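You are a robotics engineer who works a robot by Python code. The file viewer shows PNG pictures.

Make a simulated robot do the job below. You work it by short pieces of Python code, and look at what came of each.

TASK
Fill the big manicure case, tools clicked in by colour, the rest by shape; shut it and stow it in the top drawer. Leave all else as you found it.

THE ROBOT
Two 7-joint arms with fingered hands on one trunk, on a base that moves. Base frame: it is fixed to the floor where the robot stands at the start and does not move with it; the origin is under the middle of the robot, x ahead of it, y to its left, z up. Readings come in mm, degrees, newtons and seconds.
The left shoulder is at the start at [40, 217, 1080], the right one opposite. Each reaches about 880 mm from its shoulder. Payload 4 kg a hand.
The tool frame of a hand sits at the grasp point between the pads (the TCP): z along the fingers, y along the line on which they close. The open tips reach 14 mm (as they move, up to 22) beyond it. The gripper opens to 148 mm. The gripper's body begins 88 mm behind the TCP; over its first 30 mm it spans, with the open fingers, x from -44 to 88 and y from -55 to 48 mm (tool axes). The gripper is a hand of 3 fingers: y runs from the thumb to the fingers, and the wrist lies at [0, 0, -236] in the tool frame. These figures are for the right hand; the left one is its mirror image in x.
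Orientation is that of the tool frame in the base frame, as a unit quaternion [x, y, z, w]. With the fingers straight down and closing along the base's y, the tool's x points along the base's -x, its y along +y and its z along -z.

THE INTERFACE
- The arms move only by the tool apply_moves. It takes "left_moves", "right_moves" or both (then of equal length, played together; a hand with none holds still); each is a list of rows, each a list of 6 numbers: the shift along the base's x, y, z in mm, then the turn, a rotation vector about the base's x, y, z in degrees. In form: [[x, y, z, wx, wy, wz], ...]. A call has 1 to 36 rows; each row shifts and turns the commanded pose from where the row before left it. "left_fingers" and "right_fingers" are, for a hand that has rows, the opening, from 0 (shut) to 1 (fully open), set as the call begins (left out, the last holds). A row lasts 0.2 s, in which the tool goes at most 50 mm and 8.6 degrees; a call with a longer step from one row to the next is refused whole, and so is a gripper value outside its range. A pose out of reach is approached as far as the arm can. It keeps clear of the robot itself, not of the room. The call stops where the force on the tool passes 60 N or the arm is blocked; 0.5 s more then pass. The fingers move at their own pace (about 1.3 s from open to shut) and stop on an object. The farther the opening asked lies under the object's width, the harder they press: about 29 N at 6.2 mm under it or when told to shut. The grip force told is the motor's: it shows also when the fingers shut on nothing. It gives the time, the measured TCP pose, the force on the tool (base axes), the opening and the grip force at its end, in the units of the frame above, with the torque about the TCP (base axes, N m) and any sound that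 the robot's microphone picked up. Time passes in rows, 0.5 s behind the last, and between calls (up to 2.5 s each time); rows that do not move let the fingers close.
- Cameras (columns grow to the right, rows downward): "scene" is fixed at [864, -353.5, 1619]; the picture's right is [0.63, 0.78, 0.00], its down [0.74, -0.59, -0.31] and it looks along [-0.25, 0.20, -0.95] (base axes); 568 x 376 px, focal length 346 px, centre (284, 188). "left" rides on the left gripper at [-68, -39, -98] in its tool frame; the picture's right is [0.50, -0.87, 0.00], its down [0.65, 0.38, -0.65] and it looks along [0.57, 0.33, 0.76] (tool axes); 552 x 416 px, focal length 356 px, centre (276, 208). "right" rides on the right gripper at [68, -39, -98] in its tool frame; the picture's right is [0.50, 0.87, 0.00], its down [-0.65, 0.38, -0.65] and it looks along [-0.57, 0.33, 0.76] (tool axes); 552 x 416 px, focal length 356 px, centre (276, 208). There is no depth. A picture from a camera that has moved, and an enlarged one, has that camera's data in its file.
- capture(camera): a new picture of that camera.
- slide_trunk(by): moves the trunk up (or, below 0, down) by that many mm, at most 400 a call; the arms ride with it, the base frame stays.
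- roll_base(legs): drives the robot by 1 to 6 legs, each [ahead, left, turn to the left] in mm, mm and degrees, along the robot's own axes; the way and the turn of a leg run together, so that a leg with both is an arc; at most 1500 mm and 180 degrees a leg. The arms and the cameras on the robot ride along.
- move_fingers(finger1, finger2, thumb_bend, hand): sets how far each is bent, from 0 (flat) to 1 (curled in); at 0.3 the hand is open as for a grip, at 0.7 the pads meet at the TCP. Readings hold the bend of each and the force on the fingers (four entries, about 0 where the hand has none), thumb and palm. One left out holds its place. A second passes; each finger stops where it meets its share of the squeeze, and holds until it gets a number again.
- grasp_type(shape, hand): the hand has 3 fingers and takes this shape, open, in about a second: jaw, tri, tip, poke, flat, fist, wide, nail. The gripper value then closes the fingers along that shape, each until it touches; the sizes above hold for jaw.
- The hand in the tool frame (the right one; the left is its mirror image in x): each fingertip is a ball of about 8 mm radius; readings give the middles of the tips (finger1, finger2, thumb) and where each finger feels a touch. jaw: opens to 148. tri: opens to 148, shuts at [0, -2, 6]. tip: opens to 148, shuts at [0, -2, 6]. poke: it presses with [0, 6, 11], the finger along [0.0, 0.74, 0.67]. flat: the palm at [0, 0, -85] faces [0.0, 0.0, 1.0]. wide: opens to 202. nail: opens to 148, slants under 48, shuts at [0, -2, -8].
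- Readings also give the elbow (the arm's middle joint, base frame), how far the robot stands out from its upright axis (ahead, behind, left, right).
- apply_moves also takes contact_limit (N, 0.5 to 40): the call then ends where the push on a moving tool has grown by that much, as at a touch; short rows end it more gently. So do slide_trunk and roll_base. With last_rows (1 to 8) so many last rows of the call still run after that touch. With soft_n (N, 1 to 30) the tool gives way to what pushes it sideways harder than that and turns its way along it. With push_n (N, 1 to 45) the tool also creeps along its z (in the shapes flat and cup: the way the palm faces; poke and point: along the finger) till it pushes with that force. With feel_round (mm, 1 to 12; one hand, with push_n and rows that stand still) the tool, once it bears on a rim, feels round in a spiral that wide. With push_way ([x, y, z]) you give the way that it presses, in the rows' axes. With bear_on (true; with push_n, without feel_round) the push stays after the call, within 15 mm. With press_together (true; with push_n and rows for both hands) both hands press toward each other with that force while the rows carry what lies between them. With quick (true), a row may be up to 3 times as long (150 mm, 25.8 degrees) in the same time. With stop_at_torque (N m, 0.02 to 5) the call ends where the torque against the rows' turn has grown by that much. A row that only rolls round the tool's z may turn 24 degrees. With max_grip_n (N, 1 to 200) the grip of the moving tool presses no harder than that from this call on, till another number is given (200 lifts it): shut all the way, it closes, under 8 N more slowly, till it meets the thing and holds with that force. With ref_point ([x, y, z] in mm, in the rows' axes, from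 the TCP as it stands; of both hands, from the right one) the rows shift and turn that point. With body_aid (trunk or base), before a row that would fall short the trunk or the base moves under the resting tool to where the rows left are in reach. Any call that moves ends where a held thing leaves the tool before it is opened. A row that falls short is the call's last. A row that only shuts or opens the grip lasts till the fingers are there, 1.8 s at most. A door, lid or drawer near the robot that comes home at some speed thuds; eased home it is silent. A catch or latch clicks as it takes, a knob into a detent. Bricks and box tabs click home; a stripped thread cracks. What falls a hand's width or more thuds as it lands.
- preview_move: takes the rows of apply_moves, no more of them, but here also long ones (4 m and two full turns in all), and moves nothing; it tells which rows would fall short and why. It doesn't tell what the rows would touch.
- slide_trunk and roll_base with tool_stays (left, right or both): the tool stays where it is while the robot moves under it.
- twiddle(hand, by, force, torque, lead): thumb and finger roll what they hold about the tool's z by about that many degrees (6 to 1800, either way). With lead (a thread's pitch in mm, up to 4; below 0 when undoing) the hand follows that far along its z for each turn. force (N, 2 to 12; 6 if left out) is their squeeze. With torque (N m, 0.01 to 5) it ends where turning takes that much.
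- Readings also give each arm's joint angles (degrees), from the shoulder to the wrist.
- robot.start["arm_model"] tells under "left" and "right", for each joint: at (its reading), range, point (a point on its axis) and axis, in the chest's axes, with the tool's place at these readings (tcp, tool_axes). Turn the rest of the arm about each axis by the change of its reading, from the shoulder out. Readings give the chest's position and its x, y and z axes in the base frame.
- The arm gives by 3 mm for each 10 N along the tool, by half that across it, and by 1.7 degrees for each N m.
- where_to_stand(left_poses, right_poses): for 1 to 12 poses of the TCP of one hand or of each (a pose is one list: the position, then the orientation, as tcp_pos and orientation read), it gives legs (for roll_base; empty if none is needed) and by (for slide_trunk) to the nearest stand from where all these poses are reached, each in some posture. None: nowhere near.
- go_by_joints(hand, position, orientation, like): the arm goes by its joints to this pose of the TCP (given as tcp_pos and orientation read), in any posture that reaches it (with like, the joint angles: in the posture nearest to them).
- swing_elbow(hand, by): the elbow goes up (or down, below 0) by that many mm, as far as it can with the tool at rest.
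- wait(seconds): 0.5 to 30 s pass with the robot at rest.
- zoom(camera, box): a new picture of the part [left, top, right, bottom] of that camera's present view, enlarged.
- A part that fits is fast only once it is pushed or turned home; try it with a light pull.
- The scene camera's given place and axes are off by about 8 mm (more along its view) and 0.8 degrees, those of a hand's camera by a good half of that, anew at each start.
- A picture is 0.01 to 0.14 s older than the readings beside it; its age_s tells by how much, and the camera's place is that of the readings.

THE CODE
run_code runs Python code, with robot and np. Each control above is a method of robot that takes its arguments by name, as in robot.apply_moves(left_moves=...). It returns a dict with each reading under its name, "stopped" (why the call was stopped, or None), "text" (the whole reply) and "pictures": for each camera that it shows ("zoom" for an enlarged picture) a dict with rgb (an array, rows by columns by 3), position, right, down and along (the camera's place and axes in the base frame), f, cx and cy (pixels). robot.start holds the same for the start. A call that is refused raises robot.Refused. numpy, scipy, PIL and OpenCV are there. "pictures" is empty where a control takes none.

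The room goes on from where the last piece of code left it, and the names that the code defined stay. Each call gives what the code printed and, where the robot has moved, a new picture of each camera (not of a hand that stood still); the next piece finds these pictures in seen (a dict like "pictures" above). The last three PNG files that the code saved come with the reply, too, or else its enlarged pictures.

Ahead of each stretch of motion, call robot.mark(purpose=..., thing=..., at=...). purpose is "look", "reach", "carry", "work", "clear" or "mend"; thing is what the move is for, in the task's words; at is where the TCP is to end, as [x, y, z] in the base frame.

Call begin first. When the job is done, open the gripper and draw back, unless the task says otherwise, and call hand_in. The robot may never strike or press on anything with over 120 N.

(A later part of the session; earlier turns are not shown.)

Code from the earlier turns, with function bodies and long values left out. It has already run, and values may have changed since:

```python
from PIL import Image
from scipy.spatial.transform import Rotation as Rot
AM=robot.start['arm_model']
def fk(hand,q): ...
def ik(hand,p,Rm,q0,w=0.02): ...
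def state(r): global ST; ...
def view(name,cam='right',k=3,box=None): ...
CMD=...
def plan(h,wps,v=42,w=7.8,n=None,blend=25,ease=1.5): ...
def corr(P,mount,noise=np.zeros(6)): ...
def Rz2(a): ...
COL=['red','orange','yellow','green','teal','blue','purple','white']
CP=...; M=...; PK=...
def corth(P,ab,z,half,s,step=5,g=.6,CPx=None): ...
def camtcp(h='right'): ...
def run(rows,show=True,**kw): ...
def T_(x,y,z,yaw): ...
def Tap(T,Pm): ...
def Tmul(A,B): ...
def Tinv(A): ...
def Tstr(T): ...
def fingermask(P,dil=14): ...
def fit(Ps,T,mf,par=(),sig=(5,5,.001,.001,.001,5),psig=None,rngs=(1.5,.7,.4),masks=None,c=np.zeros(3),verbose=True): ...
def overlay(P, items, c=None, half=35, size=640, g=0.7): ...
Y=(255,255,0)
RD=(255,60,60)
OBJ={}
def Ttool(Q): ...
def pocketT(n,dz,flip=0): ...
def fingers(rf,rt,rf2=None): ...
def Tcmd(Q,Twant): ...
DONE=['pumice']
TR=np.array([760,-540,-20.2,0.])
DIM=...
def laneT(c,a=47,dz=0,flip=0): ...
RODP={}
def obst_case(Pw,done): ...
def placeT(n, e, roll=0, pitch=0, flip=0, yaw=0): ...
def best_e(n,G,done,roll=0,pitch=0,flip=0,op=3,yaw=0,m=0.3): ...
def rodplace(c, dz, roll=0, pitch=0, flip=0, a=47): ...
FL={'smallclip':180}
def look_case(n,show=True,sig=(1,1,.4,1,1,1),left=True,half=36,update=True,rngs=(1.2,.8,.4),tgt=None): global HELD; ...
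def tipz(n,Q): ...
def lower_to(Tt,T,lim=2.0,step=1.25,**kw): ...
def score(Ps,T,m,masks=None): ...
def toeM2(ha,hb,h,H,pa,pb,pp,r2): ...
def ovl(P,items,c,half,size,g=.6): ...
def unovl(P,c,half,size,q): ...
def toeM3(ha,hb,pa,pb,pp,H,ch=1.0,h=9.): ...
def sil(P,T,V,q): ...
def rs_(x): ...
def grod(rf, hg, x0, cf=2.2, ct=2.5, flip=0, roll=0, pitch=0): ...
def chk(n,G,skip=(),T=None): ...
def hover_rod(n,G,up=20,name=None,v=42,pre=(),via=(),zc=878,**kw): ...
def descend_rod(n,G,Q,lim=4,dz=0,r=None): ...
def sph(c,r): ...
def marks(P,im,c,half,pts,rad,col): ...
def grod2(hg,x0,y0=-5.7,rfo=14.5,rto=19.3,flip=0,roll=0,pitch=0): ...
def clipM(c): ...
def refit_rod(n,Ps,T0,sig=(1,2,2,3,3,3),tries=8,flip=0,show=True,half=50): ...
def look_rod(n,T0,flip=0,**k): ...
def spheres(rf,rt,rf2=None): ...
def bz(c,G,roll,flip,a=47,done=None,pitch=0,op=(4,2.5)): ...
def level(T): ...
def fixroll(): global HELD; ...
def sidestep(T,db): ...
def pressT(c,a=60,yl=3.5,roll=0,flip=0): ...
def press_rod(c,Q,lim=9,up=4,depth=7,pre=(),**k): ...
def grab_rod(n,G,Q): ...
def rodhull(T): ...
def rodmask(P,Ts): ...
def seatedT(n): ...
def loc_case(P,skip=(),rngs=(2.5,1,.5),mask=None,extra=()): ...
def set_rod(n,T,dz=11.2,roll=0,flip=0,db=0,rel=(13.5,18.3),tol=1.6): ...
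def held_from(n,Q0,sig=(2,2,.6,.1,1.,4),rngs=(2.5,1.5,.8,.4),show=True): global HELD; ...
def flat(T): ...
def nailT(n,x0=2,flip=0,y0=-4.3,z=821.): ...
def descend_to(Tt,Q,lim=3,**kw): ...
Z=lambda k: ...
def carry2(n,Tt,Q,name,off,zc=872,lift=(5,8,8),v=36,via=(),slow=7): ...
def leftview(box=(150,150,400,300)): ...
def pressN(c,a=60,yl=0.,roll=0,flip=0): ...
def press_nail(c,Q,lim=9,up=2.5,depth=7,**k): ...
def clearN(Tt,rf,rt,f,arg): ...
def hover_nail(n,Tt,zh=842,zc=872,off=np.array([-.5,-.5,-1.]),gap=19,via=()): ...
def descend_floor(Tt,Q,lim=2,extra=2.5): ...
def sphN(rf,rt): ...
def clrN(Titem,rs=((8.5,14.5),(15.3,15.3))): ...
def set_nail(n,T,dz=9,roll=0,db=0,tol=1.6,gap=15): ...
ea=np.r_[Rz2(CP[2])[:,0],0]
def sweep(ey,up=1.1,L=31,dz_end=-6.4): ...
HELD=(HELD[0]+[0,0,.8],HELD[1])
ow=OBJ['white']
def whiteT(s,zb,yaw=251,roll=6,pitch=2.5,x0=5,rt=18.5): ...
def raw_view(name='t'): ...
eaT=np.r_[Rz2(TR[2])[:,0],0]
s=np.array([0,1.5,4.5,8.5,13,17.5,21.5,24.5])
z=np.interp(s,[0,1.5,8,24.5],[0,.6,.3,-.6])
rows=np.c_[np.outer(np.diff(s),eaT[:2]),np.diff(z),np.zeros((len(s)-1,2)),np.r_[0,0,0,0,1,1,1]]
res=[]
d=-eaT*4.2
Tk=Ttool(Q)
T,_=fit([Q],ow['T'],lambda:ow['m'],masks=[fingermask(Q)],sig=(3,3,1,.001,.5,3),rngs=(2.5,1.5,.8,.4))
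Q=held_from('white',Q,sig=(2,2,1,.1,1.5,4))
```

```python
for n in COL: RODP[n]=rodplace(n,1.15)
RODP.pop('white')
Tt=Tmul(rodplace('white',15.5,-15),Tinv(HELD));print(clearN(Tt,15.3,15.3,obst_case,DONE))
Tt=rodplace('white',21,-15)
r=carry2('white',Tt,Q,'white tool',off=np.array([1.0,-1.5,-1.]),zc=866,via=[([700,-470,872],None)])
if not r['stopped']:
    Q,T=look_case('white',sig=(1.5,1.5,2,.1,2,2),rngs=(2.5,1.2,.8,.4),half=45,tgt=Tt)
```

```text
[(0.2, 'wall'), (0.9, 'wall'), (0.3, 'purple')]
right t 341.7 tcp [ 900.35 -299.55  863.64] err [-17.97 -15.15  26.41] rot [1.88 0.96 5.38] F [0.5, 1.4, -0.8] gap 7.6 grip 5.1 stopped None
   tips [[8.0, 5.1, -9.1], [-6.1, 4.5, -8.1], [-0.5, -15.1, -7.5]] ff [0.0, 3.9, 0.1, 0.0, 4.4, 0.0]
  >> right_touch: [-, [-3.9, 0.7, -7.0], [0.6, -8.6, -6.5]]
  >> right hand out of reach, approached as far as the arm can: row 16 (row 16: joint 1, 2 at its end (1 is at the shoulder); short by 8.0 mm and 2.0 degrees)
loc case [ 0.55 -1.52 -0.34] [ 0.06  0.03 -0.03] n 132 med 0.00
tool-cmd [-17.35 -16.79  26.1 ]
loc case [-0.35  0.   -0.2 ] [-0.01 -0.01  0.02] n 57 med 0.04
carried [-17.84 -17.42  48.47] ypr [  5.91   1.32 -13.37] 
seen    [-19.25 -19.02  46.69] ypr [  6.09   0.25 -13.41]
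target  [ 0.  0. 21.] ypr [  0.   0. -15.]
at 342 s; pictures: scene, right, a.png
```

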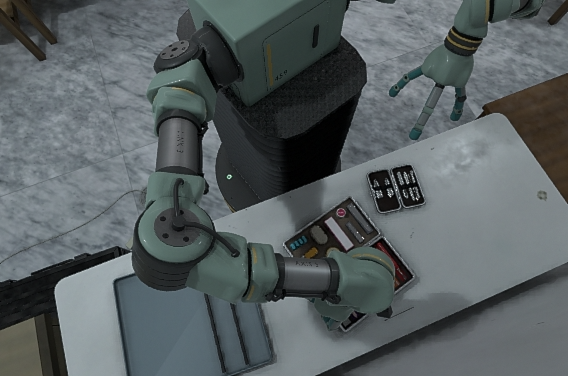

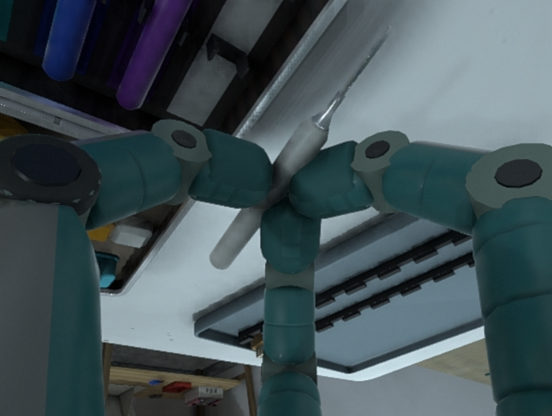

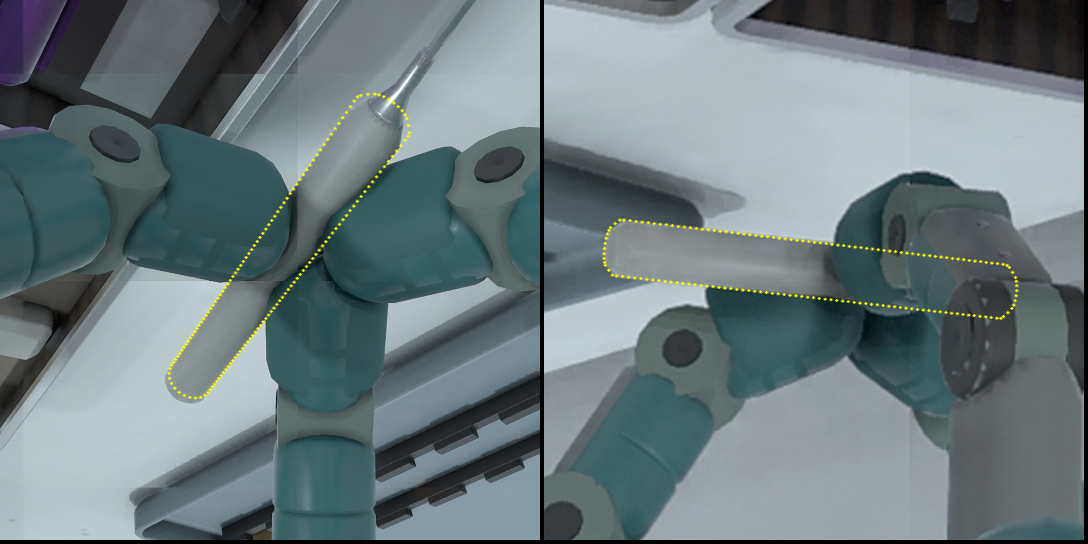

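```python
print(r['text'][r['text'].find('right_joint'):])
print([ (j.get('at'),j.get('range')) for j in robot.start['arm_model']['right']['joints']] if isinstance(robot.start['arm_model']['right'],dict) and 'joints' in robot.start['arm_model']['right'] else robot.start['arm_model']['right'])
CMD['right']=list(camtcp('right'))
for ro in(-15,-10,-5,0):
    want=Tmul(rodplace('white',15,ro),Tinv(HELD));p,R=Tcmd(Q,want);p0,R0=CMD['right']
    rr=robot.preview_move(right_moves=[[*(p-p0)[:2],0,*np.degrees((R*R0.inv()).as_rotvec())],[0,0,(p-p0)[2],0,0,0]]);print(ro,rr['text'][:600])
```

```text
right_joint angles: [-65.6, 146.6, 53.5, 93.9, -105.3, 95.3, -68.3]
right_elbow: [716.2, -427.1, 1193.1]
right hand out of reach, approached as far as the arm can: row 16 (row 16: joint 1, 2 at its end (1 is at the shoulder); short by 8.0 mm and 2.0 degrees)
right joints allow a turn about the tool's z of: [240.0, -100.0]
trunk travel left (down, up): [-247.0, 259.0]
robot x, y, heading: [376.6, -28.4, 0.1]
stands out: [620.0, 276.0, 552.0, 478.0]
chest position: [384.0, -29.3, 1076.8]
chest axes: [[1.0, 0.0006, -0.0043], [-0.0006, 1.0, -0.0002], [0.0043, 0.0002, 1.0]]
{'at': [92.76, 54.16, -69.72, 126.59, -126.09, 136.05, 113.82], 'range': [[-66.0, 170.0], [-23.0, 147.0], [-147.0, 147.0], [2.0, 144.0], [-164.0, 164.0], [-164.0, 164.0], [-172.0, 172.0]], 'point': [[35.3, -145.3, 1.1], [35.3, -215.5, 1.2], [99.3, -304.3, 4.7], [271.1, -495.0, 24.3], [320.4, -422.5, 57.8], [367.0, -247.9, 112.7], [367.4, -247.9, 57.7]], 'axis': [[0.0, -1.0, 0.001], [0.0526, -0.001, -0.9986], [0.5847, -0.8106, 0.0316], [-0.3299, -0.202, 0.9222], [0.2465, 0.9245, 0.2907], [-0.3461, 0.7916, -0.5036], [0.0076, -0.001, -1.0]], 'slides': [False, False, False, False, False, False, False], 'tcp': [368.8, -248.1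, -122.9], 'tool_axes': [[-1.0, -0.0003, -0.0076], [-0.0003, 1.0, -0.001], [0.0076, -0.001, -1.0]]}
-15 right hand would fall short: row 1, 2 (row 1: joint 1, 2 at its end (1 is at the shoulder); short by 25.0 mm and 6.0 degrees; another posture of the arm reaches the last pose; with body_aid the robot looks for a place from which the rows are in reach)
right fingertips at the last pose, as now bent (base frame): [[928.0, -287.0, 844.0], [914.0, -286.0, 844.0], [922.0, -267.0, 839.0]]
-10 right hand would fall short: row 1, 2 (row 1: joint 1, 2 at its end (1 is at the shoulder); short by 23.0 mm and 6.0 degrees; another posture of the arm reaches the last pose; with body_aid the robot looks for a place from which the rows are in reach)
right fingertips at the last pose, as now bent (base frame): [[928.0, -287.0, 844.0], [914.0, -286.0, 843.0], [922.0, -267.0, 840.0]]
-5 right hand would fall short: row 2 (row 2: joint 1, 2 at its end (1 is at the shoulder); short by 33.0 mm and 0.0 degrees; another posture of the arm reaches the last pose; with body_aid the robot looks for a place from which the rows are in reach)
right fingertips at the last pose, as now bent (base frame): [[928.0, -287.0, 843.0], [914.0, -286.0, 843.0], [922.0, -267.0, 841.0]]
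0 every row is in reach
right fingertips at the last pose, as now bent (base frame): [[928.0, -287.0, 842.0], [914.0, -286.0, 842.0], [922.0, -267.0, 841.0]]
at 342 s; pictures: scene
```

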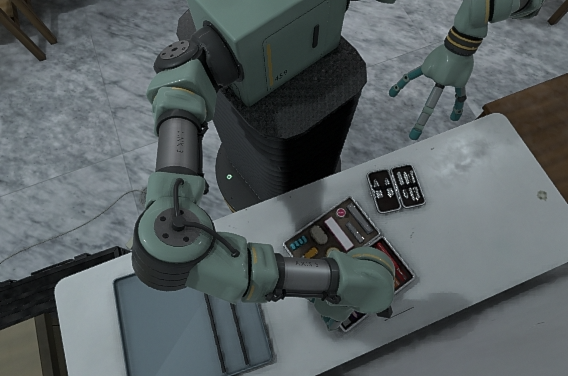

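```python
def ik_all(hand,Tw,chest=None,dz=0,n=60,seed=0,q0=None,spread=None):
    c=np.array(ST['chest position']) if chest is None else np.array(chest);A=np.array(ST['chest axes']).T
    p=A.T@(Tw[0]-c-[0,0,dz]);Rm=A.T@Tw[1].as_matrix();lo,hi=np.array(AM[hand]['range']).T;rs=np.random.RandomState(seed);out=[]
    for k in range(n):
        qi=rs.uniform(lo,hi) if q0 is None else np.clip(q0+rs.randn(7)*spread,lo+1,hi-1)
        q,e=ik(hand,p,Rm,qi,w=.002)
        if e<1.0: out.append((q,min((q-lo).min(),(hi-q).min()),A@fk(hand,q)[2][3]+c+[0,0,dz]))
    return out
qn=np.array(ST['right_joint angles'])
want=Tmul(rodplace('white',15,-15),Tinv(HELD))
for dz in(0,-60,-120,60):
    S=[s for s in ik_all('right',want,dz=dz,n=30,q0=qn,spread=20) if s[0][1]>90];S.sort(key=lambda s:-s[1])
    print(dz,len(S),[(s[0].round(0).tolist(),round(s[1],1),s[2].round(0).tolist()) for s in S[:2]])
S=[s for s in ik_all('right',want,n=20,q0=np.array([86,38,-88,89,-127,107,-70.]),spread=12)];S.sort(key=lambda s:-s[1]);print([(s[0].round(0).tolist(),round(s[1],1),s[2].round(0).tolist()) for s in S[:3]])
```

```text
0 0 []
-60 0 []
-120 0 []
60 0 []
[([98.0, 32.0, -108.0, 85.0, -124.0, 112.0, -70.0], np.float64(39.5), [741.0, -416.0, 1115.0]), ([97.0, 33.0, -105.0, 85.0, -127.0, 114.0, -72.0], np.float64(36.7), [741.0, -418.0, 1107.0]), ([97.0, 33.0, -105.0, 85.0, -127.0, 114.0, -72.0], np.float64(36.6), [741.0, -418.0, 1107.0])]
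at 342 s; pictures: none, as the robot has not moved
```

```python
c0=np.array(ST['chest position'])
for dx,dy,dz in((0,30,0),(0,60,0),(0,90,0),(0,60,-50),(30,60,0),(0,0,-100),(0,40,-100)):
    S=[s for s in ik_all('right',want,chest=c0+[dx,dy,0],dz=dz,n=14,q0=qn,spread=12) if s[0][1]>90];S.sort(key=lambda s:-s[1])
    print(dx,dy,dz,len(S),[(s[0].round(0).tolist(),round(float(s[1]),1)) for s in S[:1]])
A=np.array(ST['chest axes']).T
q1_=np.array([98,32,-108,85,-124,112,-70.])
for t in np.linspace(0,1,9):
    p,Rm,pts=fk('right',qn+(q1_-qn)*t);print(round(t,2),(A@p+c0).round(0),'tilt %.0f'%np.degrees(np.arccos(-(A@Rm)[2,2])),(A@pts[3]+c0).round(0))
```

```text
0 30 0 0 []
0 60 0 0 []
0 90 0 14 [([-65.0, 147.0, 40.0, 84.0, -97.0, 84.0, -72.0], 0.3)]
0 60 -50 14 [([-65.0, 146.0, 51.0, 85.0, -104.0, 98.0, -74.0], 0.9)]
30 60 0 14 [([-65.0, 145.0, 44.0, 93.0, -102.0, 87.0, -63.0], 0.8)]
0 0 -100 0 []
0 40 -100 14 [([-64.0, 146.0, 60.0, 83.0, -112.0, 112.0, -79.0], 0.9)]
0.0 [ 896. -299.  868.] tilt 14 [ 717. -425. 1193.]
0.12 [ 867. -491.  943.] tilt 20 [ 620. -504. 1242.]
0.25 [ 778. -617.  947.] tilt 16 [ 520. -564. 1227.]
0.38 [ 706. -653.  877.] tilt 7 [ 456. -600. 1158.]
0.5 [ 695. -607.  783.] tilt 11 [ 450. -610. 1068.]
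0.62 [ 739. -507.  721.] tilt 20 [ 505. -592.  997.]
0.75 [ 802. -398.  714.] tilt 21 [ 596. -549.  977.]
0.88 [ 861. -316.  752.] tilt 14 [ 687. -488. 1020.]
1.0 [ 917. -283.  829.] tilt 16 [ 742. -414. 1114.]
at 342 s; pictures: none, as the robot has not moved
```

```python
HELD=(np.array([-7.37,-5.2,-7.6]),Rot.from_euler('ZYX',[-.6,1.2,180],degrees=True))
Tt=rodplace('white',24,0);want=Tmul(Tt,Tinv(HELD));p,R=Tcmd(Q,want);p=p-[1,.9,3.9]
robot.mark(purpose='carry',thing='white tool',at=p.tolist());p0=CMD['right'][0]
rows=plan('right',[(p0+(p-p0)*[.35,.35,.1],R),([p[0],p[1],p[2]+9],R),(p,R)],v=9,w=7,blend=5,ease=1)
rr=robot.preview_move(right_moves=np.r_[rows,[[0,0,-7,0,0,0]]].tolist());print(rr['text'][:300])
if 'every row' in rr['text']:
    r=run({'right':rows});CMD['right'][1]=R
    Q,T=look_case('white',sig=(1.5,1.5,2,.1,2,2),rngs=(2.5,1.2,.8,.4),half=45,tgt=Tt)
```

```text
every row is in reach
right fingertips at the last pose, as now bent (base frame): [[926.0, -289.0, 839.0], [912.0, -288.0, 839.0], [919.0, -269.0, 839.0]]
right t 343.6 tcp [ 918.92 -284.28  837.63] err [ 0.96 -1.26  2.74] rot [ 0.08 -0.38 -0.23] F [0.6, -0.3, 0.5] gap 7.6 grip 4.5 stopped None
   tips [[7.0, 5.3, -9.3], [-6.1, 4.5, -8.1], [-0.5, -15.1, -7.5]] ff [0.0, 4.0, 0.0, 0.0, 4.3, 0.1]
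  >> right_touch: [-, [-2.7, 1.0, -7.1], [-0.5, -9.9, -7.0]]
loc case [ 0.65 -0.81 -1.  ] [ 0.06 -0.01  0.  ] n 245 med 0.04
tool-cmd [ 1.61 -2.17  1.79]
loc case [-0.38  0.   -0.15] [-0.   -0.01  0.02] n 63 med 0.04
carried [ 0.05 -1.42 22.16] ypr [-0.25 -0.33  0.1 ] 
seen    [-1.24 -2.21 20.87] ypr [-0.76 -0.99  0.15]
target  [ 0.  0. 24.] ypr [0. 0. 0.]
at 344 s; pictures: scene, right, a.png
```

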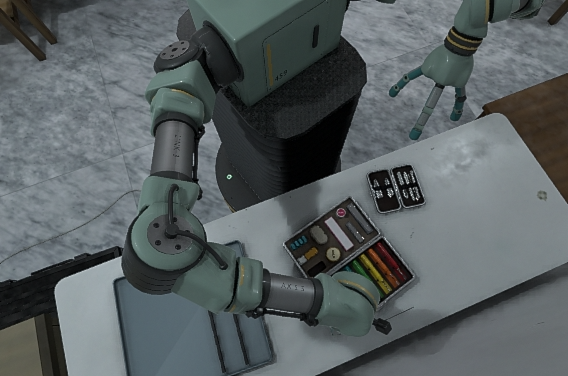

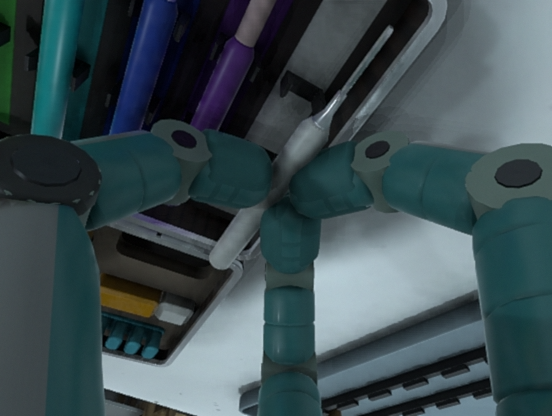

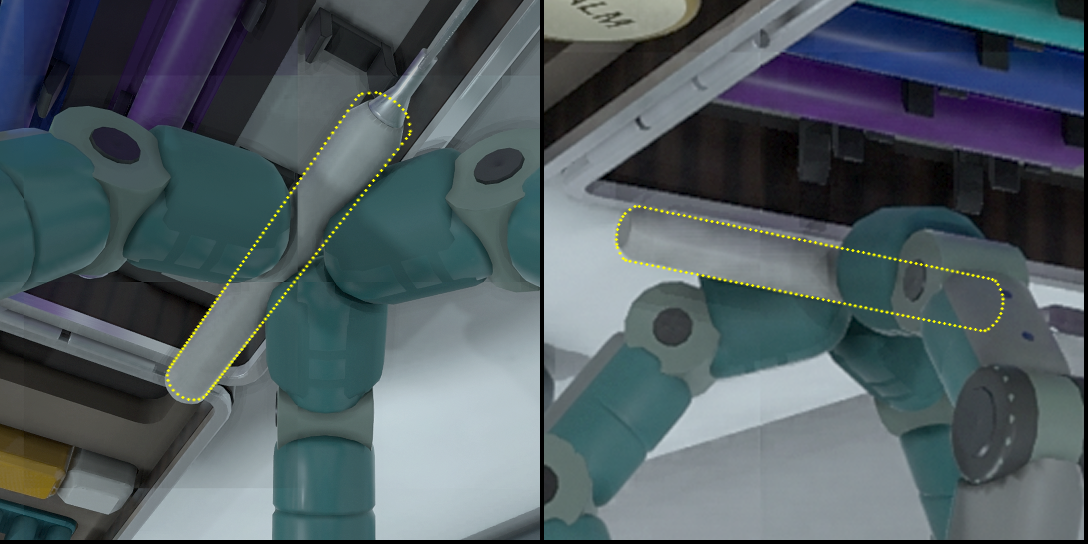

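```python
print([(dz,clrN(rodplace('white',dz))) for dz in(16,17,18)])
Tt=sidestep(rodplace('white',17.2,0,a=45.8),-.2);lower_to(Tt,T,lim=1.6,step=1.0)
Q,T=look_case('white',sig=(1,1,1,.1,2,2),rngs=(1.2,.8,.4),half=45,tgt=Tt)
print(Tap(Tmul(Tinv(rodplace('white',0)),T),np.array([[-2,0,0],[28,0,0.]])).round(1).tolist())
```

```text
[(16, (-1.1, 'wall')), (17, (-0.1, 'wall')), (18, (0.9, 'wall'))]
lower [ 1.53  2.01 -3.81 -0.08  0.99  0.76]
right t 344.8 tcp [ 920.49 -281.49  834.4 ] err [ 1.01 -0.48  3.32] rot [-0.21 -0.32 -0.22] F [-0.5, -0.2, -0.7] gap 7.6 grip 4.9 stopped None
   tips [[7.0, 5.3, -9.3], [-6.1, 4.5, -8.1], [-0.5, -15.1, -7.5]] ff [0.1, 3.9, 0.0, 0.0, 4.3, 0.0]
  >> right_touch: [-, [-2.7, 0.7, -6.7], [0.0, -8.9, -7.4]]
loc case [ 0.1  -0.96 -1.23] [ 0.02 -0.02 -0.04] n 223 med 0.04
tool-cmd [ 1.1  -1.5   2.12]
loc case [-0.26  0.08 -0.21] [-0.02 -0.01  0.02] n 58 med 0.04
carried [-0.35  0.46 17.52] ypr [ 0.05  0.06 -0.25] 
seen    [-0.03  0.2  16.71] ypr [-0.01  0.05 -0.24]
target  [ 0.2 -0.2 17.2] ypr [0. 0. 0.]
[[-2.0, 0.2, 16.7], [28.0, 0.2, 16.7]]
at 345 s; pictures: scene, right, a.png
```

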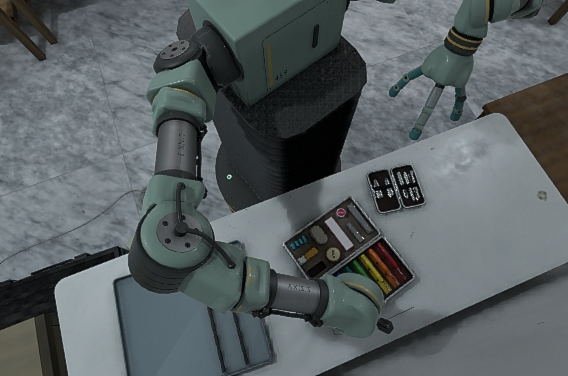

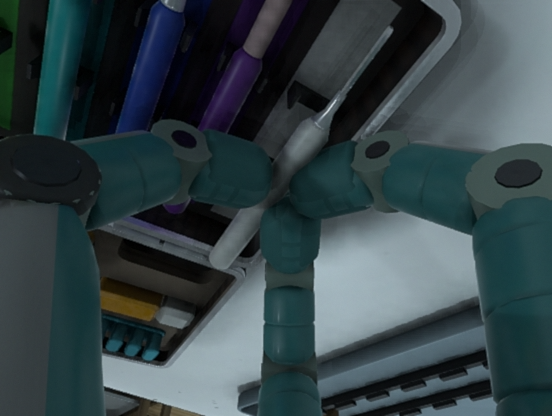

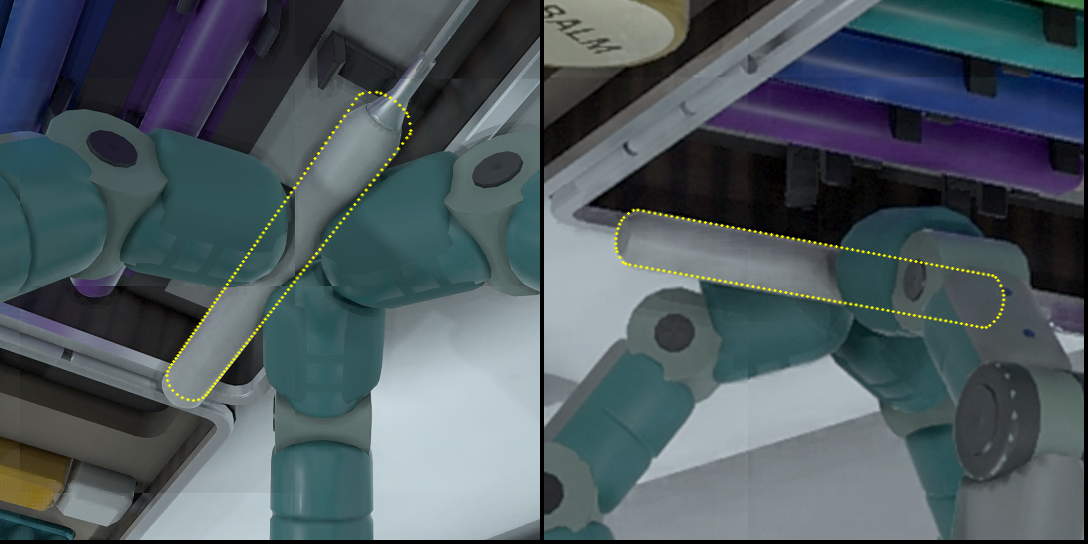

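```python
robot.mark(purpose='work',thing='white tool',at=CMD['right'][0].tolist());run({'right':Z(1)},right_fingers=15/148)
Q,T=look_rod('white',rodplace('white',1.2),sig=(2,2,3,.1,3,3),tries=6)
Image.fromarray(corth(Q,[60,-65],823.4,(58,35),8,5)).save('b.png')
```

```text
right t 345.8 tcp [ 921.09 -282.09  832.84] err [ 1.61 -1.08  1.76] rot [-0.15 -0.26 -0.22] F [0.11, -0.32, 0.12] gap 15.5 grip 0.0 stopped None
   tips [[14.4, 8.1, -7.6], [-13.8, 7.5, -7.7], [0.1, -16.3, -7.7]] ff [0.1, 0.0, 0.1, 0.1, 0.0, 0.0]
loc case [-0.06 -0.81 -0.26] [ 0.09  0.04 -0.04] n 272 med 0.04
loc case [-0.26 -0.   -0.18] [-0.01 -0.01  0.02] n 54 med 0.03
240 [-0.2  -0.35  0.08] ypr [ 0.98  0.28 -0.06]
239 [ 0.3  -0.36  0.13] ypr [0.76 0.7  0.13]
at 346 s; pictures: scene, right, a.png, b.png
```

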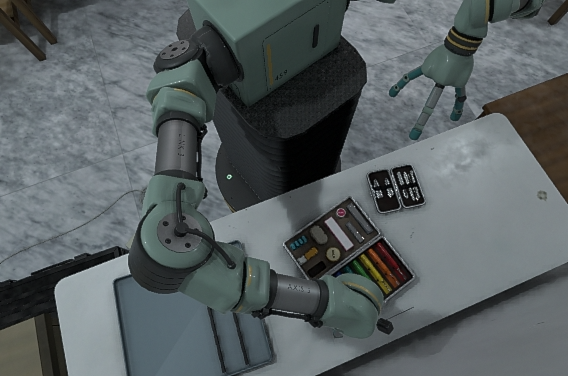

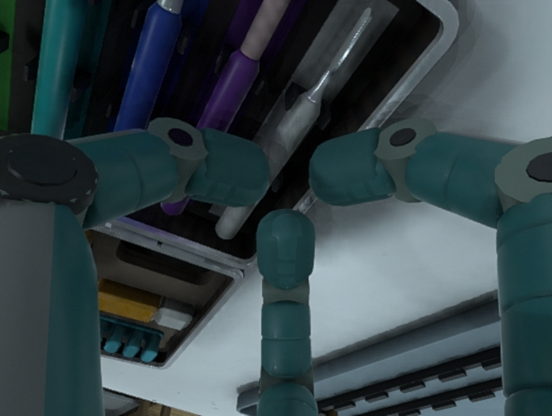

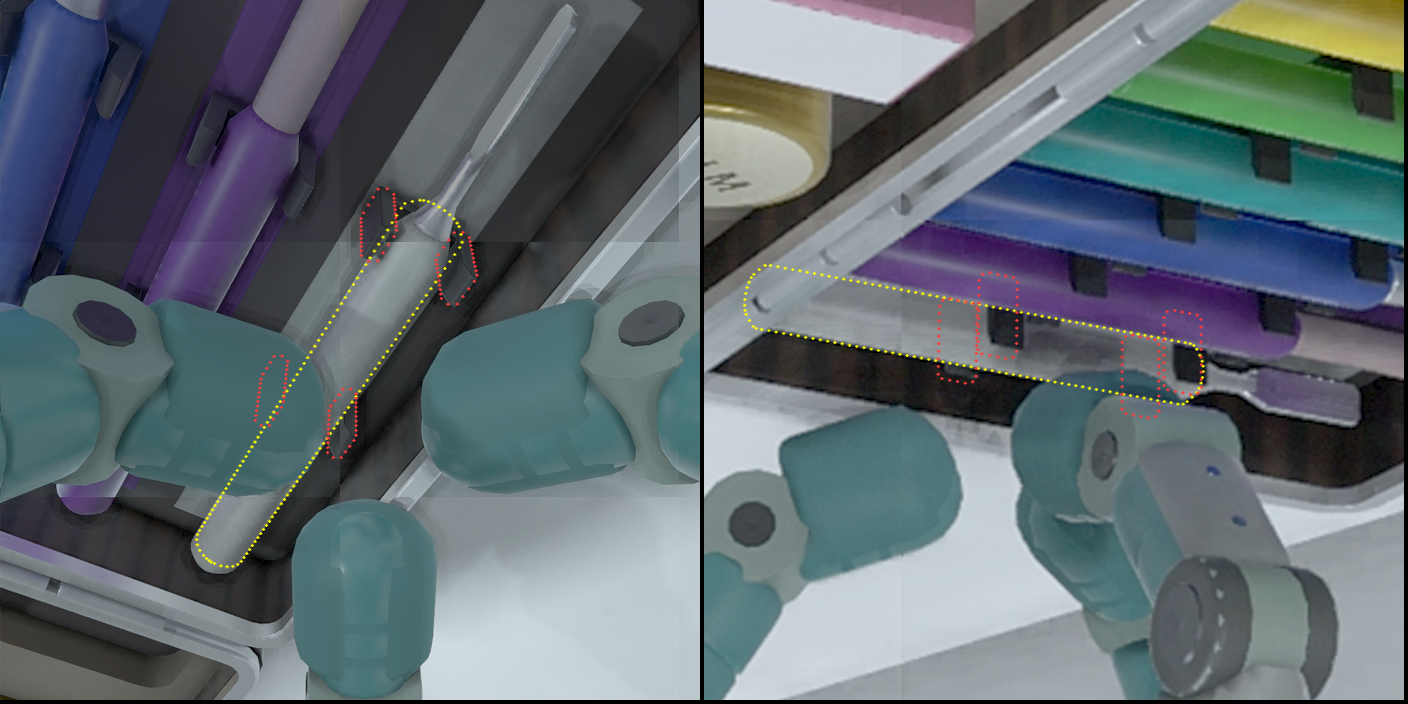

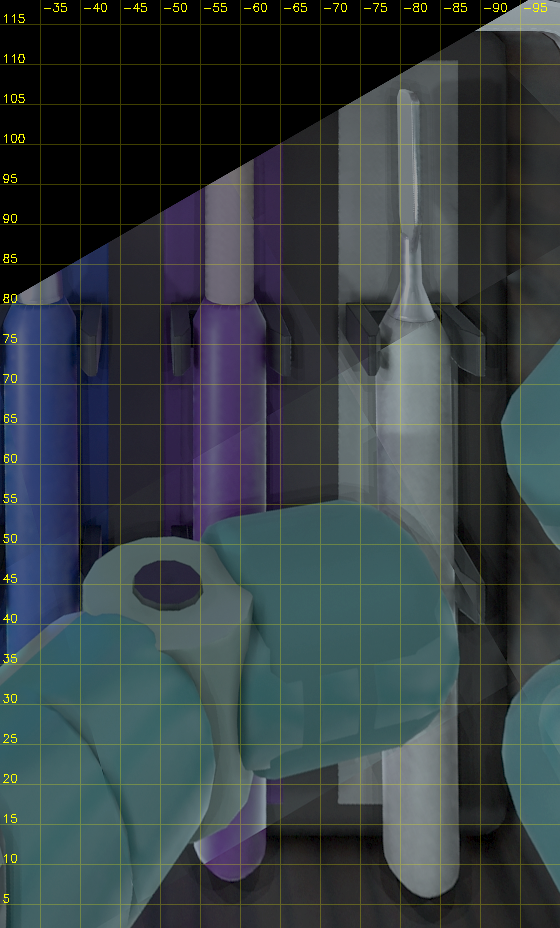

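```python
p,Rc=Tcmd(Q,pressT('white',a=58,flip=180));p0=CMD['right'][0]
robot.mark(purpose='work',thing='white tool',at=p.tolist())
rows=plan('right',[([p0[0],p0[1],p0[2]+8],None),(p+[0,0,12],Rc)],v=9,w=5,blend=4,ease=0)
run({'right':rows},right_fingers=4/148)
fingers(7,7)
P=view('h',k=4);Q=loc_case(corr(P,M['r']),skip=DONE+['white'],rngs=(4,2,1,.5));Tk=Ttool(Q)
print(Tap(Tinv(laneT('white',58,0)),Tap(Tk,np.array(ST['right_fingertips']))).round(1).tolist())
Image.fromarray(overlay(Q,[(T_(0,0,0,0),clipM('white'),RD)],laneT('white',58,4)[0],55,600,.5)).save('a.png')
```

```text
right t 347.1 tcp [ 925.91 -273.54  854.96] err [ 2.16 -0.28  3.53] rot [-0.08 -0.09 -0.2 ] F [-0.2, 0.0, 0.2] gap 3.5 grip 0.1 stopped None
   tips [[7.8, 3.9, -8.0], [-8.0, 6.0, -8.0], [-0.3, -10.0, -7.9]] ff [0.1, 0.1, 0.0, 0.1, 0.0, 0.0]
right t 348.6 tcp [ 925.9  -273.54  855.07] err [ 2.15 -0.28  3.64] rot [-0.09 -0.09 -0.21] F [0.11, 0.05, 0.09] gap 0.3 grip 0.1 stopped None
   tips [[8.6, 4.6, -4.0], [-7.0, 5.3, -4.2], [0.2, -6.6, -2.1]] ff [0.0, 0.1, 0.0, 0.1, 0.0, 0.0]
loc case [ 0.28 -1.25 -1.94] [0.25 0.   0.03] n 326 med 0.04
[[9.4, -0.9, 35.0], [-6.2, -1.6, 35.3], [1.0, 10.3, 33.1]]
at 349 s; pictures: scene, right, a.png
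```

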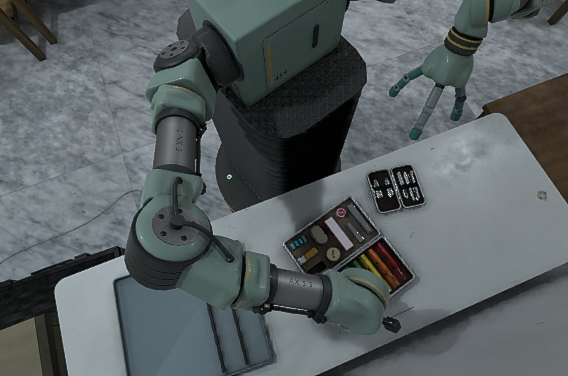

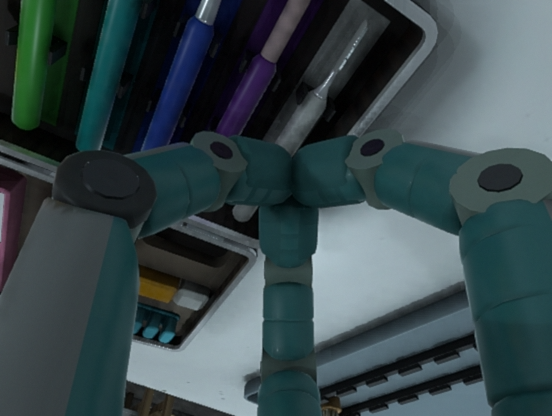

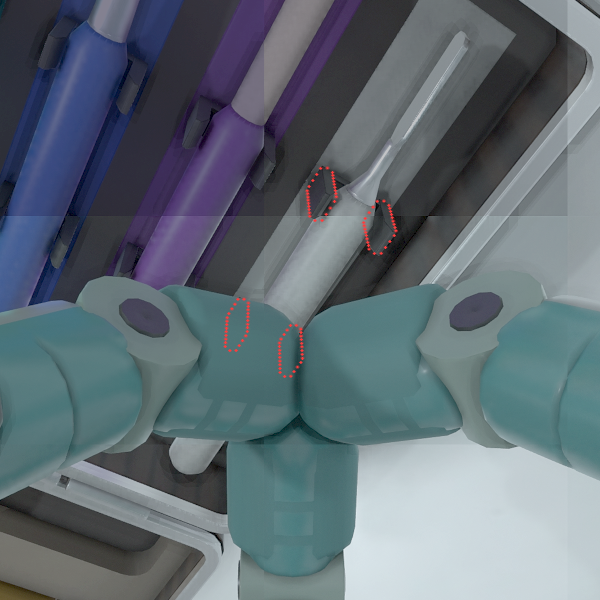

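```python
eb_=np.r_[Rz2(CP[2])[:,1],0];d=eb_*1.2-ea*1.5
rows=[np.r_[d*.6+[0,0,-5],0,0,0],np.r_[d*.4+[0,0,-5],0,0,0],[0,0,-5,0,0,0],[0,0,-4,0,0,0],[0,0,-2.5,0,0,0]]+[[0,0,-1.4,0,0,0]]*6
print(robot.preview_move(right_moves=np.array(rows,float).tolist())['text'][:200])
r=run({'right':np.array(rows,float)},contact_limit=5)
P=view('h',k=4);Q=loc_case(corr(P,M['r']),skip=DONE+['white'],rngs=(4,2,1,.5));Tk=Ttool(Q)
print(Tap(Tinv(laneT('white',58,0)),Tap(Tk,np.array(ST['right_fingertips']))).round(1).tolist())
Image.fromarray(corth(Q,[60,-65],823.4,(58,35),8,5)).save('b.png')
```

```text
right hand would fall short: row 9 (row 9: joint 1, 2 at its end (1 is at the shoulder); short by 3.0 mm and 0.0 degrees; another posture of the arm reaches the last pose; with body_aid the robot look
right t 350.5 tcp [ 924.33 -273.31  834.43] err [0. 0. 0.] rot [-0.26 -0.28 -0.38] F [0.7, -0.9, 3.0] gap 0.5 grip 2.3 stopped stopped in row 7 (right hand): the force on the tool changed by as much as was asked; the commanded pose now lies on the row's line, as far along as the tool got
   tips [[7.8, 4.6, 0.7], [-7.3, 2.9, 1.1], [0.5, -8.7, 5.5]] ff [1.4, 2.5, 0.0, 0.0, 0.0, 0.0]
  >> right_touch: [[4.5, 3.2, 8.0], [-2.6, 3.4, 8.0], -]
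  >> heard: snap
  >> stopped in row 7 (right hand): the force on the tool changed by as much as was asked; the commanded pose now lies on the row's line, as far along as the tool got
loc case [-0.02 -0.97 -0.28] [ 0.03 -0.03 -0.04] n 262 med 0.05
[[6.6, -0.2, 11.3], [-8.5, 1.5, 10.9], [-0.6, 13.1, 6.5]]
at 351 s; pictures: scene, right, b.png
```

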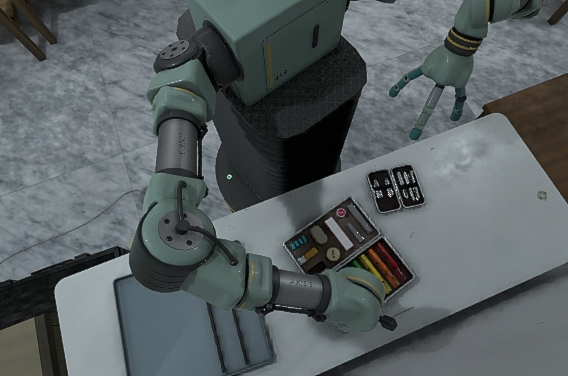

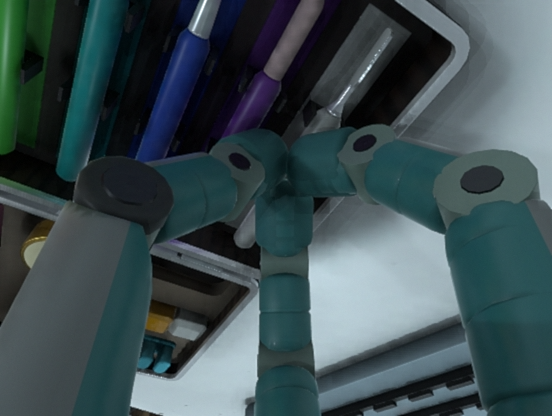

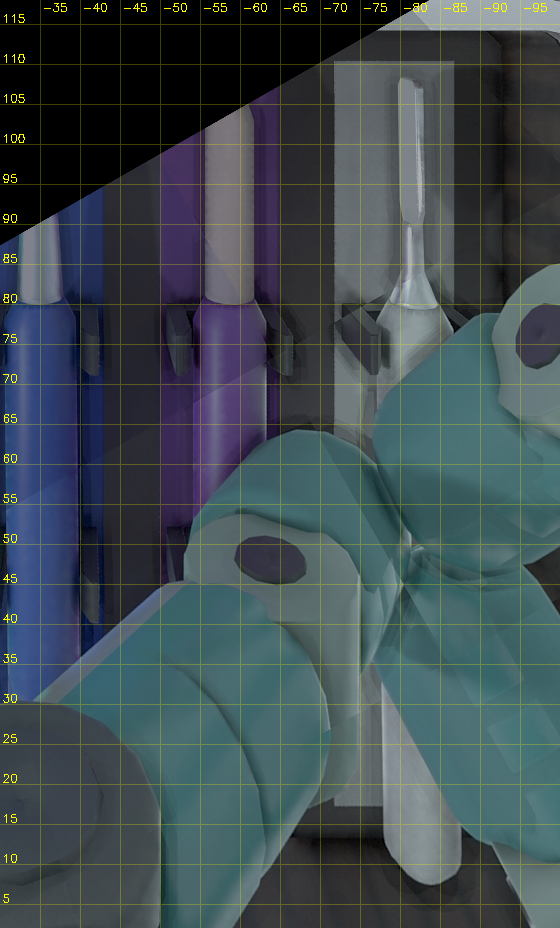

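```python
DONE.append('white');OBJ['white']['on']=0;RODP['white']=rodplace('white',1.15)
print(DIM,PK['brush'],FL)
ob=OBJ['brush']
def gbr(hg,x0=0,y0=-7.5,roll=0,cf=2.0,ct=2.0,flip=180):
    R=Rot.from_euler('ZYX',[flip,0,0],degrees=True)*Rot.from_euler('X',roll,degrees=True)*Rot.from_quat([0,1,0,0])
    rf=2*(y0+9.4+5.9);rt=-y0+9.4+5.8
    return (np.array([x0,0,hg])-R.apply([0,y0,6.2]),R),rf,rt,rf+2*(cf+1.5),rt+ct+1.5
for y0 in(-6,-8.5):
  for hg in(12,13,14):
    for x0 in(0,3):
        G=gbr(hg,x0,y0,cf=1.2,ct=.8);print(y0,hg,x0,end=' ');chk('brush',G)
```

```text
{'pumice': (23.15, 13.39, 11.7, 20.5), 'buffer': (41.8, 10.83, 1.9, 20.2), 'bigclip': (40.5, 7.8, 3, 18.7), 'smallclip': (27.6, 6.2, 3, 17.3), 'toe': (19.25, 7.85, 4, 20.5), 'brush': (21.85, 9.4, 5, 20.6), 'bottle': (24.95, 7.43, 3, 16), 'balm': (15.8, 15.8, 15.8, 19), 'glue': (10.3, 10.3, 10.3, 20.6)} [-22.45 -68.4   10.11  22.58   5.91] {'smallclip': 180, 'toe': 180}
-6 12 0 brush yaw 174 [18.6 21.2 24.  23.5] open [(2.9, 'rail35'), (-2.8, 'rail35'), (-2.8, 'rail85')] shut [(4.3, 'rail35'), (-1.9, 'rail35'), (-2.2, 'rail85')]
-6 12 3 brush yaw 174 [18.6 21.2 24.  23.5] open [(3.6, 'rail35'), (-2.8, 'rail35'), (-2.8, 'rail85')] shut [(5.0, 'rail35'), (-1.5, 'rail35'), (-2.5, 'rail85')]
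-6 13 0 brush yaw 174 [18.6 21.2 24.  23.5] open [(3.4, 'rail35'), (-1.8, 'rail35'), (-1.8, 'rail85')] shut [(4.7, 'rail35'), (-1.0, 'rail35'), (-1.3, 'rail85')]
-6 13 3 brush yaw 174 [18.6 21.2 24.  23.5] open [(4.1, 'rail35'), (-1.8, 'rail35'), (-1.8, 'rail85')] shut [(5.4, 'rail35'), (-0.7, 'rail35'), (-1.6, 'rail85')]
-6 14 0 brush yaw 174 [18.6 21.2 24.  23.5] open [(4.0, 'rail35'), (-0.8, 'rail35'), (-0.8, 'rail85')] shut [(5.2, 'rail35'), (-0.1, 'rail35'), (-0.4, 'rail85')]
-6 14 3 brush yaw 174 [18.6 21.2 24.  23.5] open [(4.6, 'rail35'), (-0.8, 'rail35'), (-0.8, 'rail85')] shut [(5.8, 'rail35'), (0.2, 'rail35'), (-0.6, 'rail85')]
-8.5 12 0 brush yaw 174 [13.6 23.7 19.  26. ] open [(2.0, 'rail35'), (-2.8, 'rail35'), (-2.8, 'rail85')] shut [(3.3, 'rail35'), (-1.3, 'rail35'), (-2.2, 'rail85')]
-8.5 12 3 brush yaw 174 [13.6 23.7 19.  26. ] open [(2.7, 'rail35'), (-2.7, 'rail35'), (-2.8, 'rail85')] shut [(4.0, 'rail35'), (-0.7, 'rail35'), (-2.5, 'rail85')]
-8.5 13 0 brush yaw 174 [13.6 23.7 19.  26. ] open [(2.5, 'rail35'), (-1.8, 'rail35'), (-1.8, 'rail85')] shut [(3.8, 'rail35'), (-0.5, 'rail35'), (-1.3, 'rail85')]
-8.5 13 3 brush yaw 174 [13.6 23.7 19.  26. ] open [(3.2, 'rail35'), (-1.7, 'rail35'), (-1.8, 'rail85')] shut [(4.4, 'rail35'), (-0.0, 'rail35'), (-1.6, 'rail85')]
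-8.5 14 0 brush yaw 174 [13.6 23.7 19.  26. ] open [(3.1, 'rail35'), (-0.8, 'rail35'), (-0.8, 'rail85')] shut [(4.3, 'rail35'), (0.4, 'rail35'), (-0.4, 'rail85')]
-8.5 14 3 brush yaw 174 [13.6 23.7 19.  26. ] open [(3.7, 'rail35'), (-0.7, 'rail35'), (-0.8, 'rail85')] shut [(4.9, 'rail35'), (0.8, 'rail35'), (-0.6, 'rail85')]
at 351 s; pictures: none, as the robot has not moved
```

```python
FL['brush']=180
for y0 in(-6,-8.5):
 for x0 in(-3,0,3):
  G=gbr(13.5,x0,y0);out=[]
  for ro in(-14,-10,-6,6,10,14):
    for pi in(-6,0,6):
        e,w=best_e('brush',G[:3],DONE,ro,pi,180,op=2.5,m=0);out.append((e,ro,pi,w))
  out.sort(key=lambda x:-(x[0]-.1*np.hypot(x[1],x[2])));print(y0,x0,out[:5])
```

```text
-6 -3 [(2.0, 6, 6, 'wall'), (1.5, 6, -6, 'wall'), (0.5, 6, 0, 'wall'), (0.5, 10, 0, 'bottle'), (0.5, 10, 6, 'bottle')]
-6 0 [(2.0, 6, -6, 'wall'), (0.5, 6, 0, 'wall'), (0.5, 10, 0, 'bottle'), (0.5, 10, -6, 'bottle'), (0.0, 6, 6, 'wall')]
-6 3 [(2.0, 6, -6, 'wall'), (0.5, 10, -6, 'bottle'), (-1.5, 6, 0, 'wall'), (-1.0, 14, -6, 'bottle'), (-2.0, -6, -6, 'wall')]
-8.5 -3 [(2.0, 6, 6, 'wall'), (1.5, 6, -6, 'wall'), (0.5, 6, 0, 'wall'), (1.0, 10, 6, 'bottle'), (0.5, 10, 0, 'bottle')]
-8.5 0 [(2.0, 6, -6, 'wall'), (2.0, 6, 6, 'wall'), (0.5, 6, 0, 'wall'), (1.0, 10, -6, 'bottle'), (1.0, 10, 6, 'bottle')]
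-8.5 3 [(2.0, 6, -6, 'wall'), (1.5, 6, 6, 'wall'), (0.5, 6, 0, 'wall'), (1.0, 10, -6, 'bottle'), (0.5, 10, 0, 'bottle')]
at 351 s; pictures: none, as the robot has not moved
```

```python
for fl in(180,0):
 for x0 in(-2,2):
  G=gbr(15,x0,-7.5);out=[]
  for ro in(-12,-8,-4,0,4,8,12):
    for pi in(-6,-3,0,3,6):
        e,w=best_e('brush',G[:3],DONE,ro,pi,fl,op=2.0,m=0)
        if e>-9: out.append((e,ro,pi,w,round(float(Tmul(Tinv(pocketT('brush',0,fl)),placeT('brush',e,ro,pi,fl))[0][2]),1)))
  out.sort(key=lambda x:x[4]);print(fl,x0,out[:6])
```

```text
180 -2 [(3.0, 8, 0, 'wall', -1.7), (3.5, 8, -3, 'bottle', -1.3), (3.5, 8, 3, 'bottle', -1.3), (4.0, 8, 6, 'bottle', -0.8), (1.0, 4, 0, 'wall', -0.3), (3.5, 8, -6, 'bottle', -0.3)]
180 2 [(3.0, 8, 0, 'wall', -1.7), (3.5, 8, -3, 'bottle', -1.3), (3.5, 8, 3, 'bottle', -1.3), (4.0, 8, -6, 'bottle', -0.8), (1.0, 4, 0, 'wall', -0.3), (1.5, 4, -3, 'wall', 0.1)]
0 -2 [(5.0, -12, -3, 'bottle', -2.1), (5.0, -12, 3, 'bottle', -2.1), (4.0, -12, 0, 'bottle', -2.0), (5.0, -12, -6, 'wall', -1.2), (5.0, -12, 6, 'wall', -1.2), (2.5, -8, 0, 'wall', -1.2)]
0 2 [(5.0, -12, -3, 'bottle', -2.1), (5.0, -12, 3, 'bottle', -2.1), (4.0, -12, 0, 'bottle', -2.0), (5.0, -12, -6, 'wall', -1.2), (5.0, -12, 6, 'wall', -1.2), (2.5, -8, 0, 'wall', -1.2)]
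at 351 s; pictures: none, as the robot has not moved
```

```python
import inspect
print(ST.keys() if hasattr(ST,'keys') else ST)
from PIL import Image
Image.fromarray(robot.capture(camera='scene')['pictures']['scene']['rgb']).resize((1136,752)).save('s.png')
```

```text
dict_keys(['stopped', 'text', 'time_s', 'left_tcp_pos', 'left_orientation', 'left_contact_force', 'left_moment', 'left_finger_gap', 'left_grip_force', 'left_shape', 'left_bend', 'left_finger forces', 'left_fingertips', 'left_joint angles', 'left_elbow', 'right_tcp_pos', 'right_orientation', 'right_contact_force', 'right_moment', 'right_finger_gap', 'right_grip_force', 'right_shape', 'right_bend', 'right_finger forces', 'right_fingertips', 'right_touch', 'right_joint angles', 'right_elbow', "right joints allow a turn about the tool's z of", 'trunk travel left (down, up)', 'robot x, y, heading', 'stands out', 'chest position', 'chest axes', 'heard', 'stopped in row 7 (right hand)', 'pictures'])
at 351 s; pictures: s.png
```

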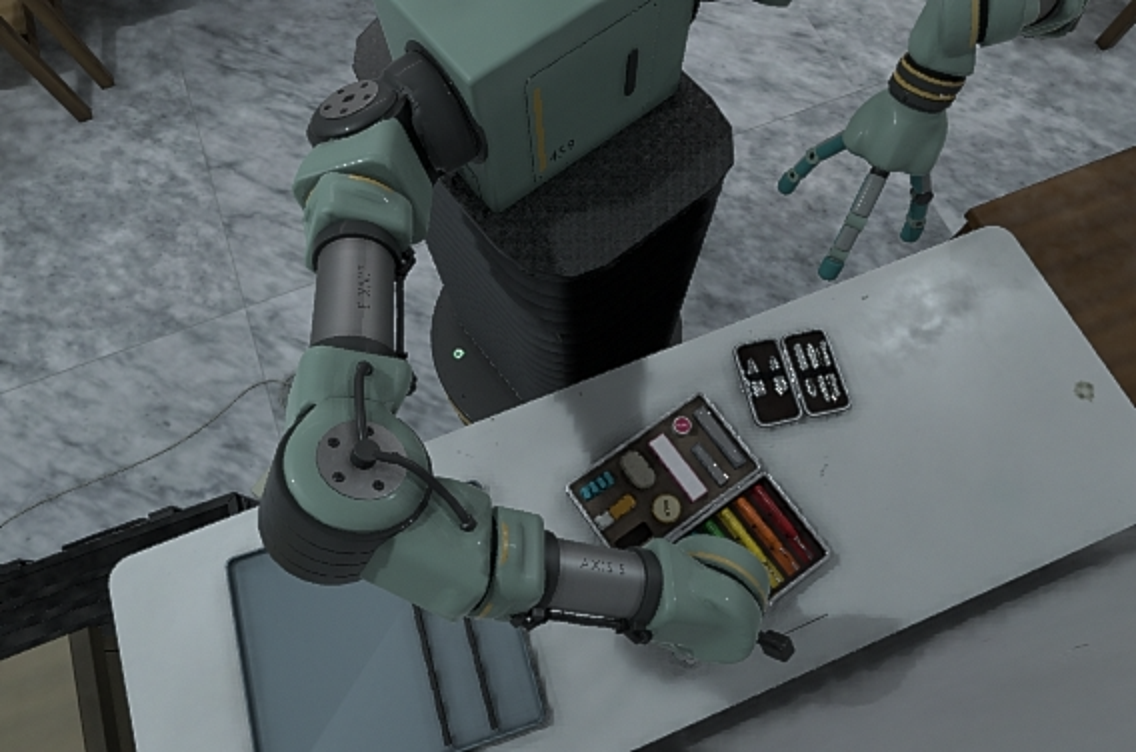

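```python
Image.fromarray(np.zeros((8,8,3),np.uint8)).save('s.png')
```

```text
at 351 s; pictures: s.png
```

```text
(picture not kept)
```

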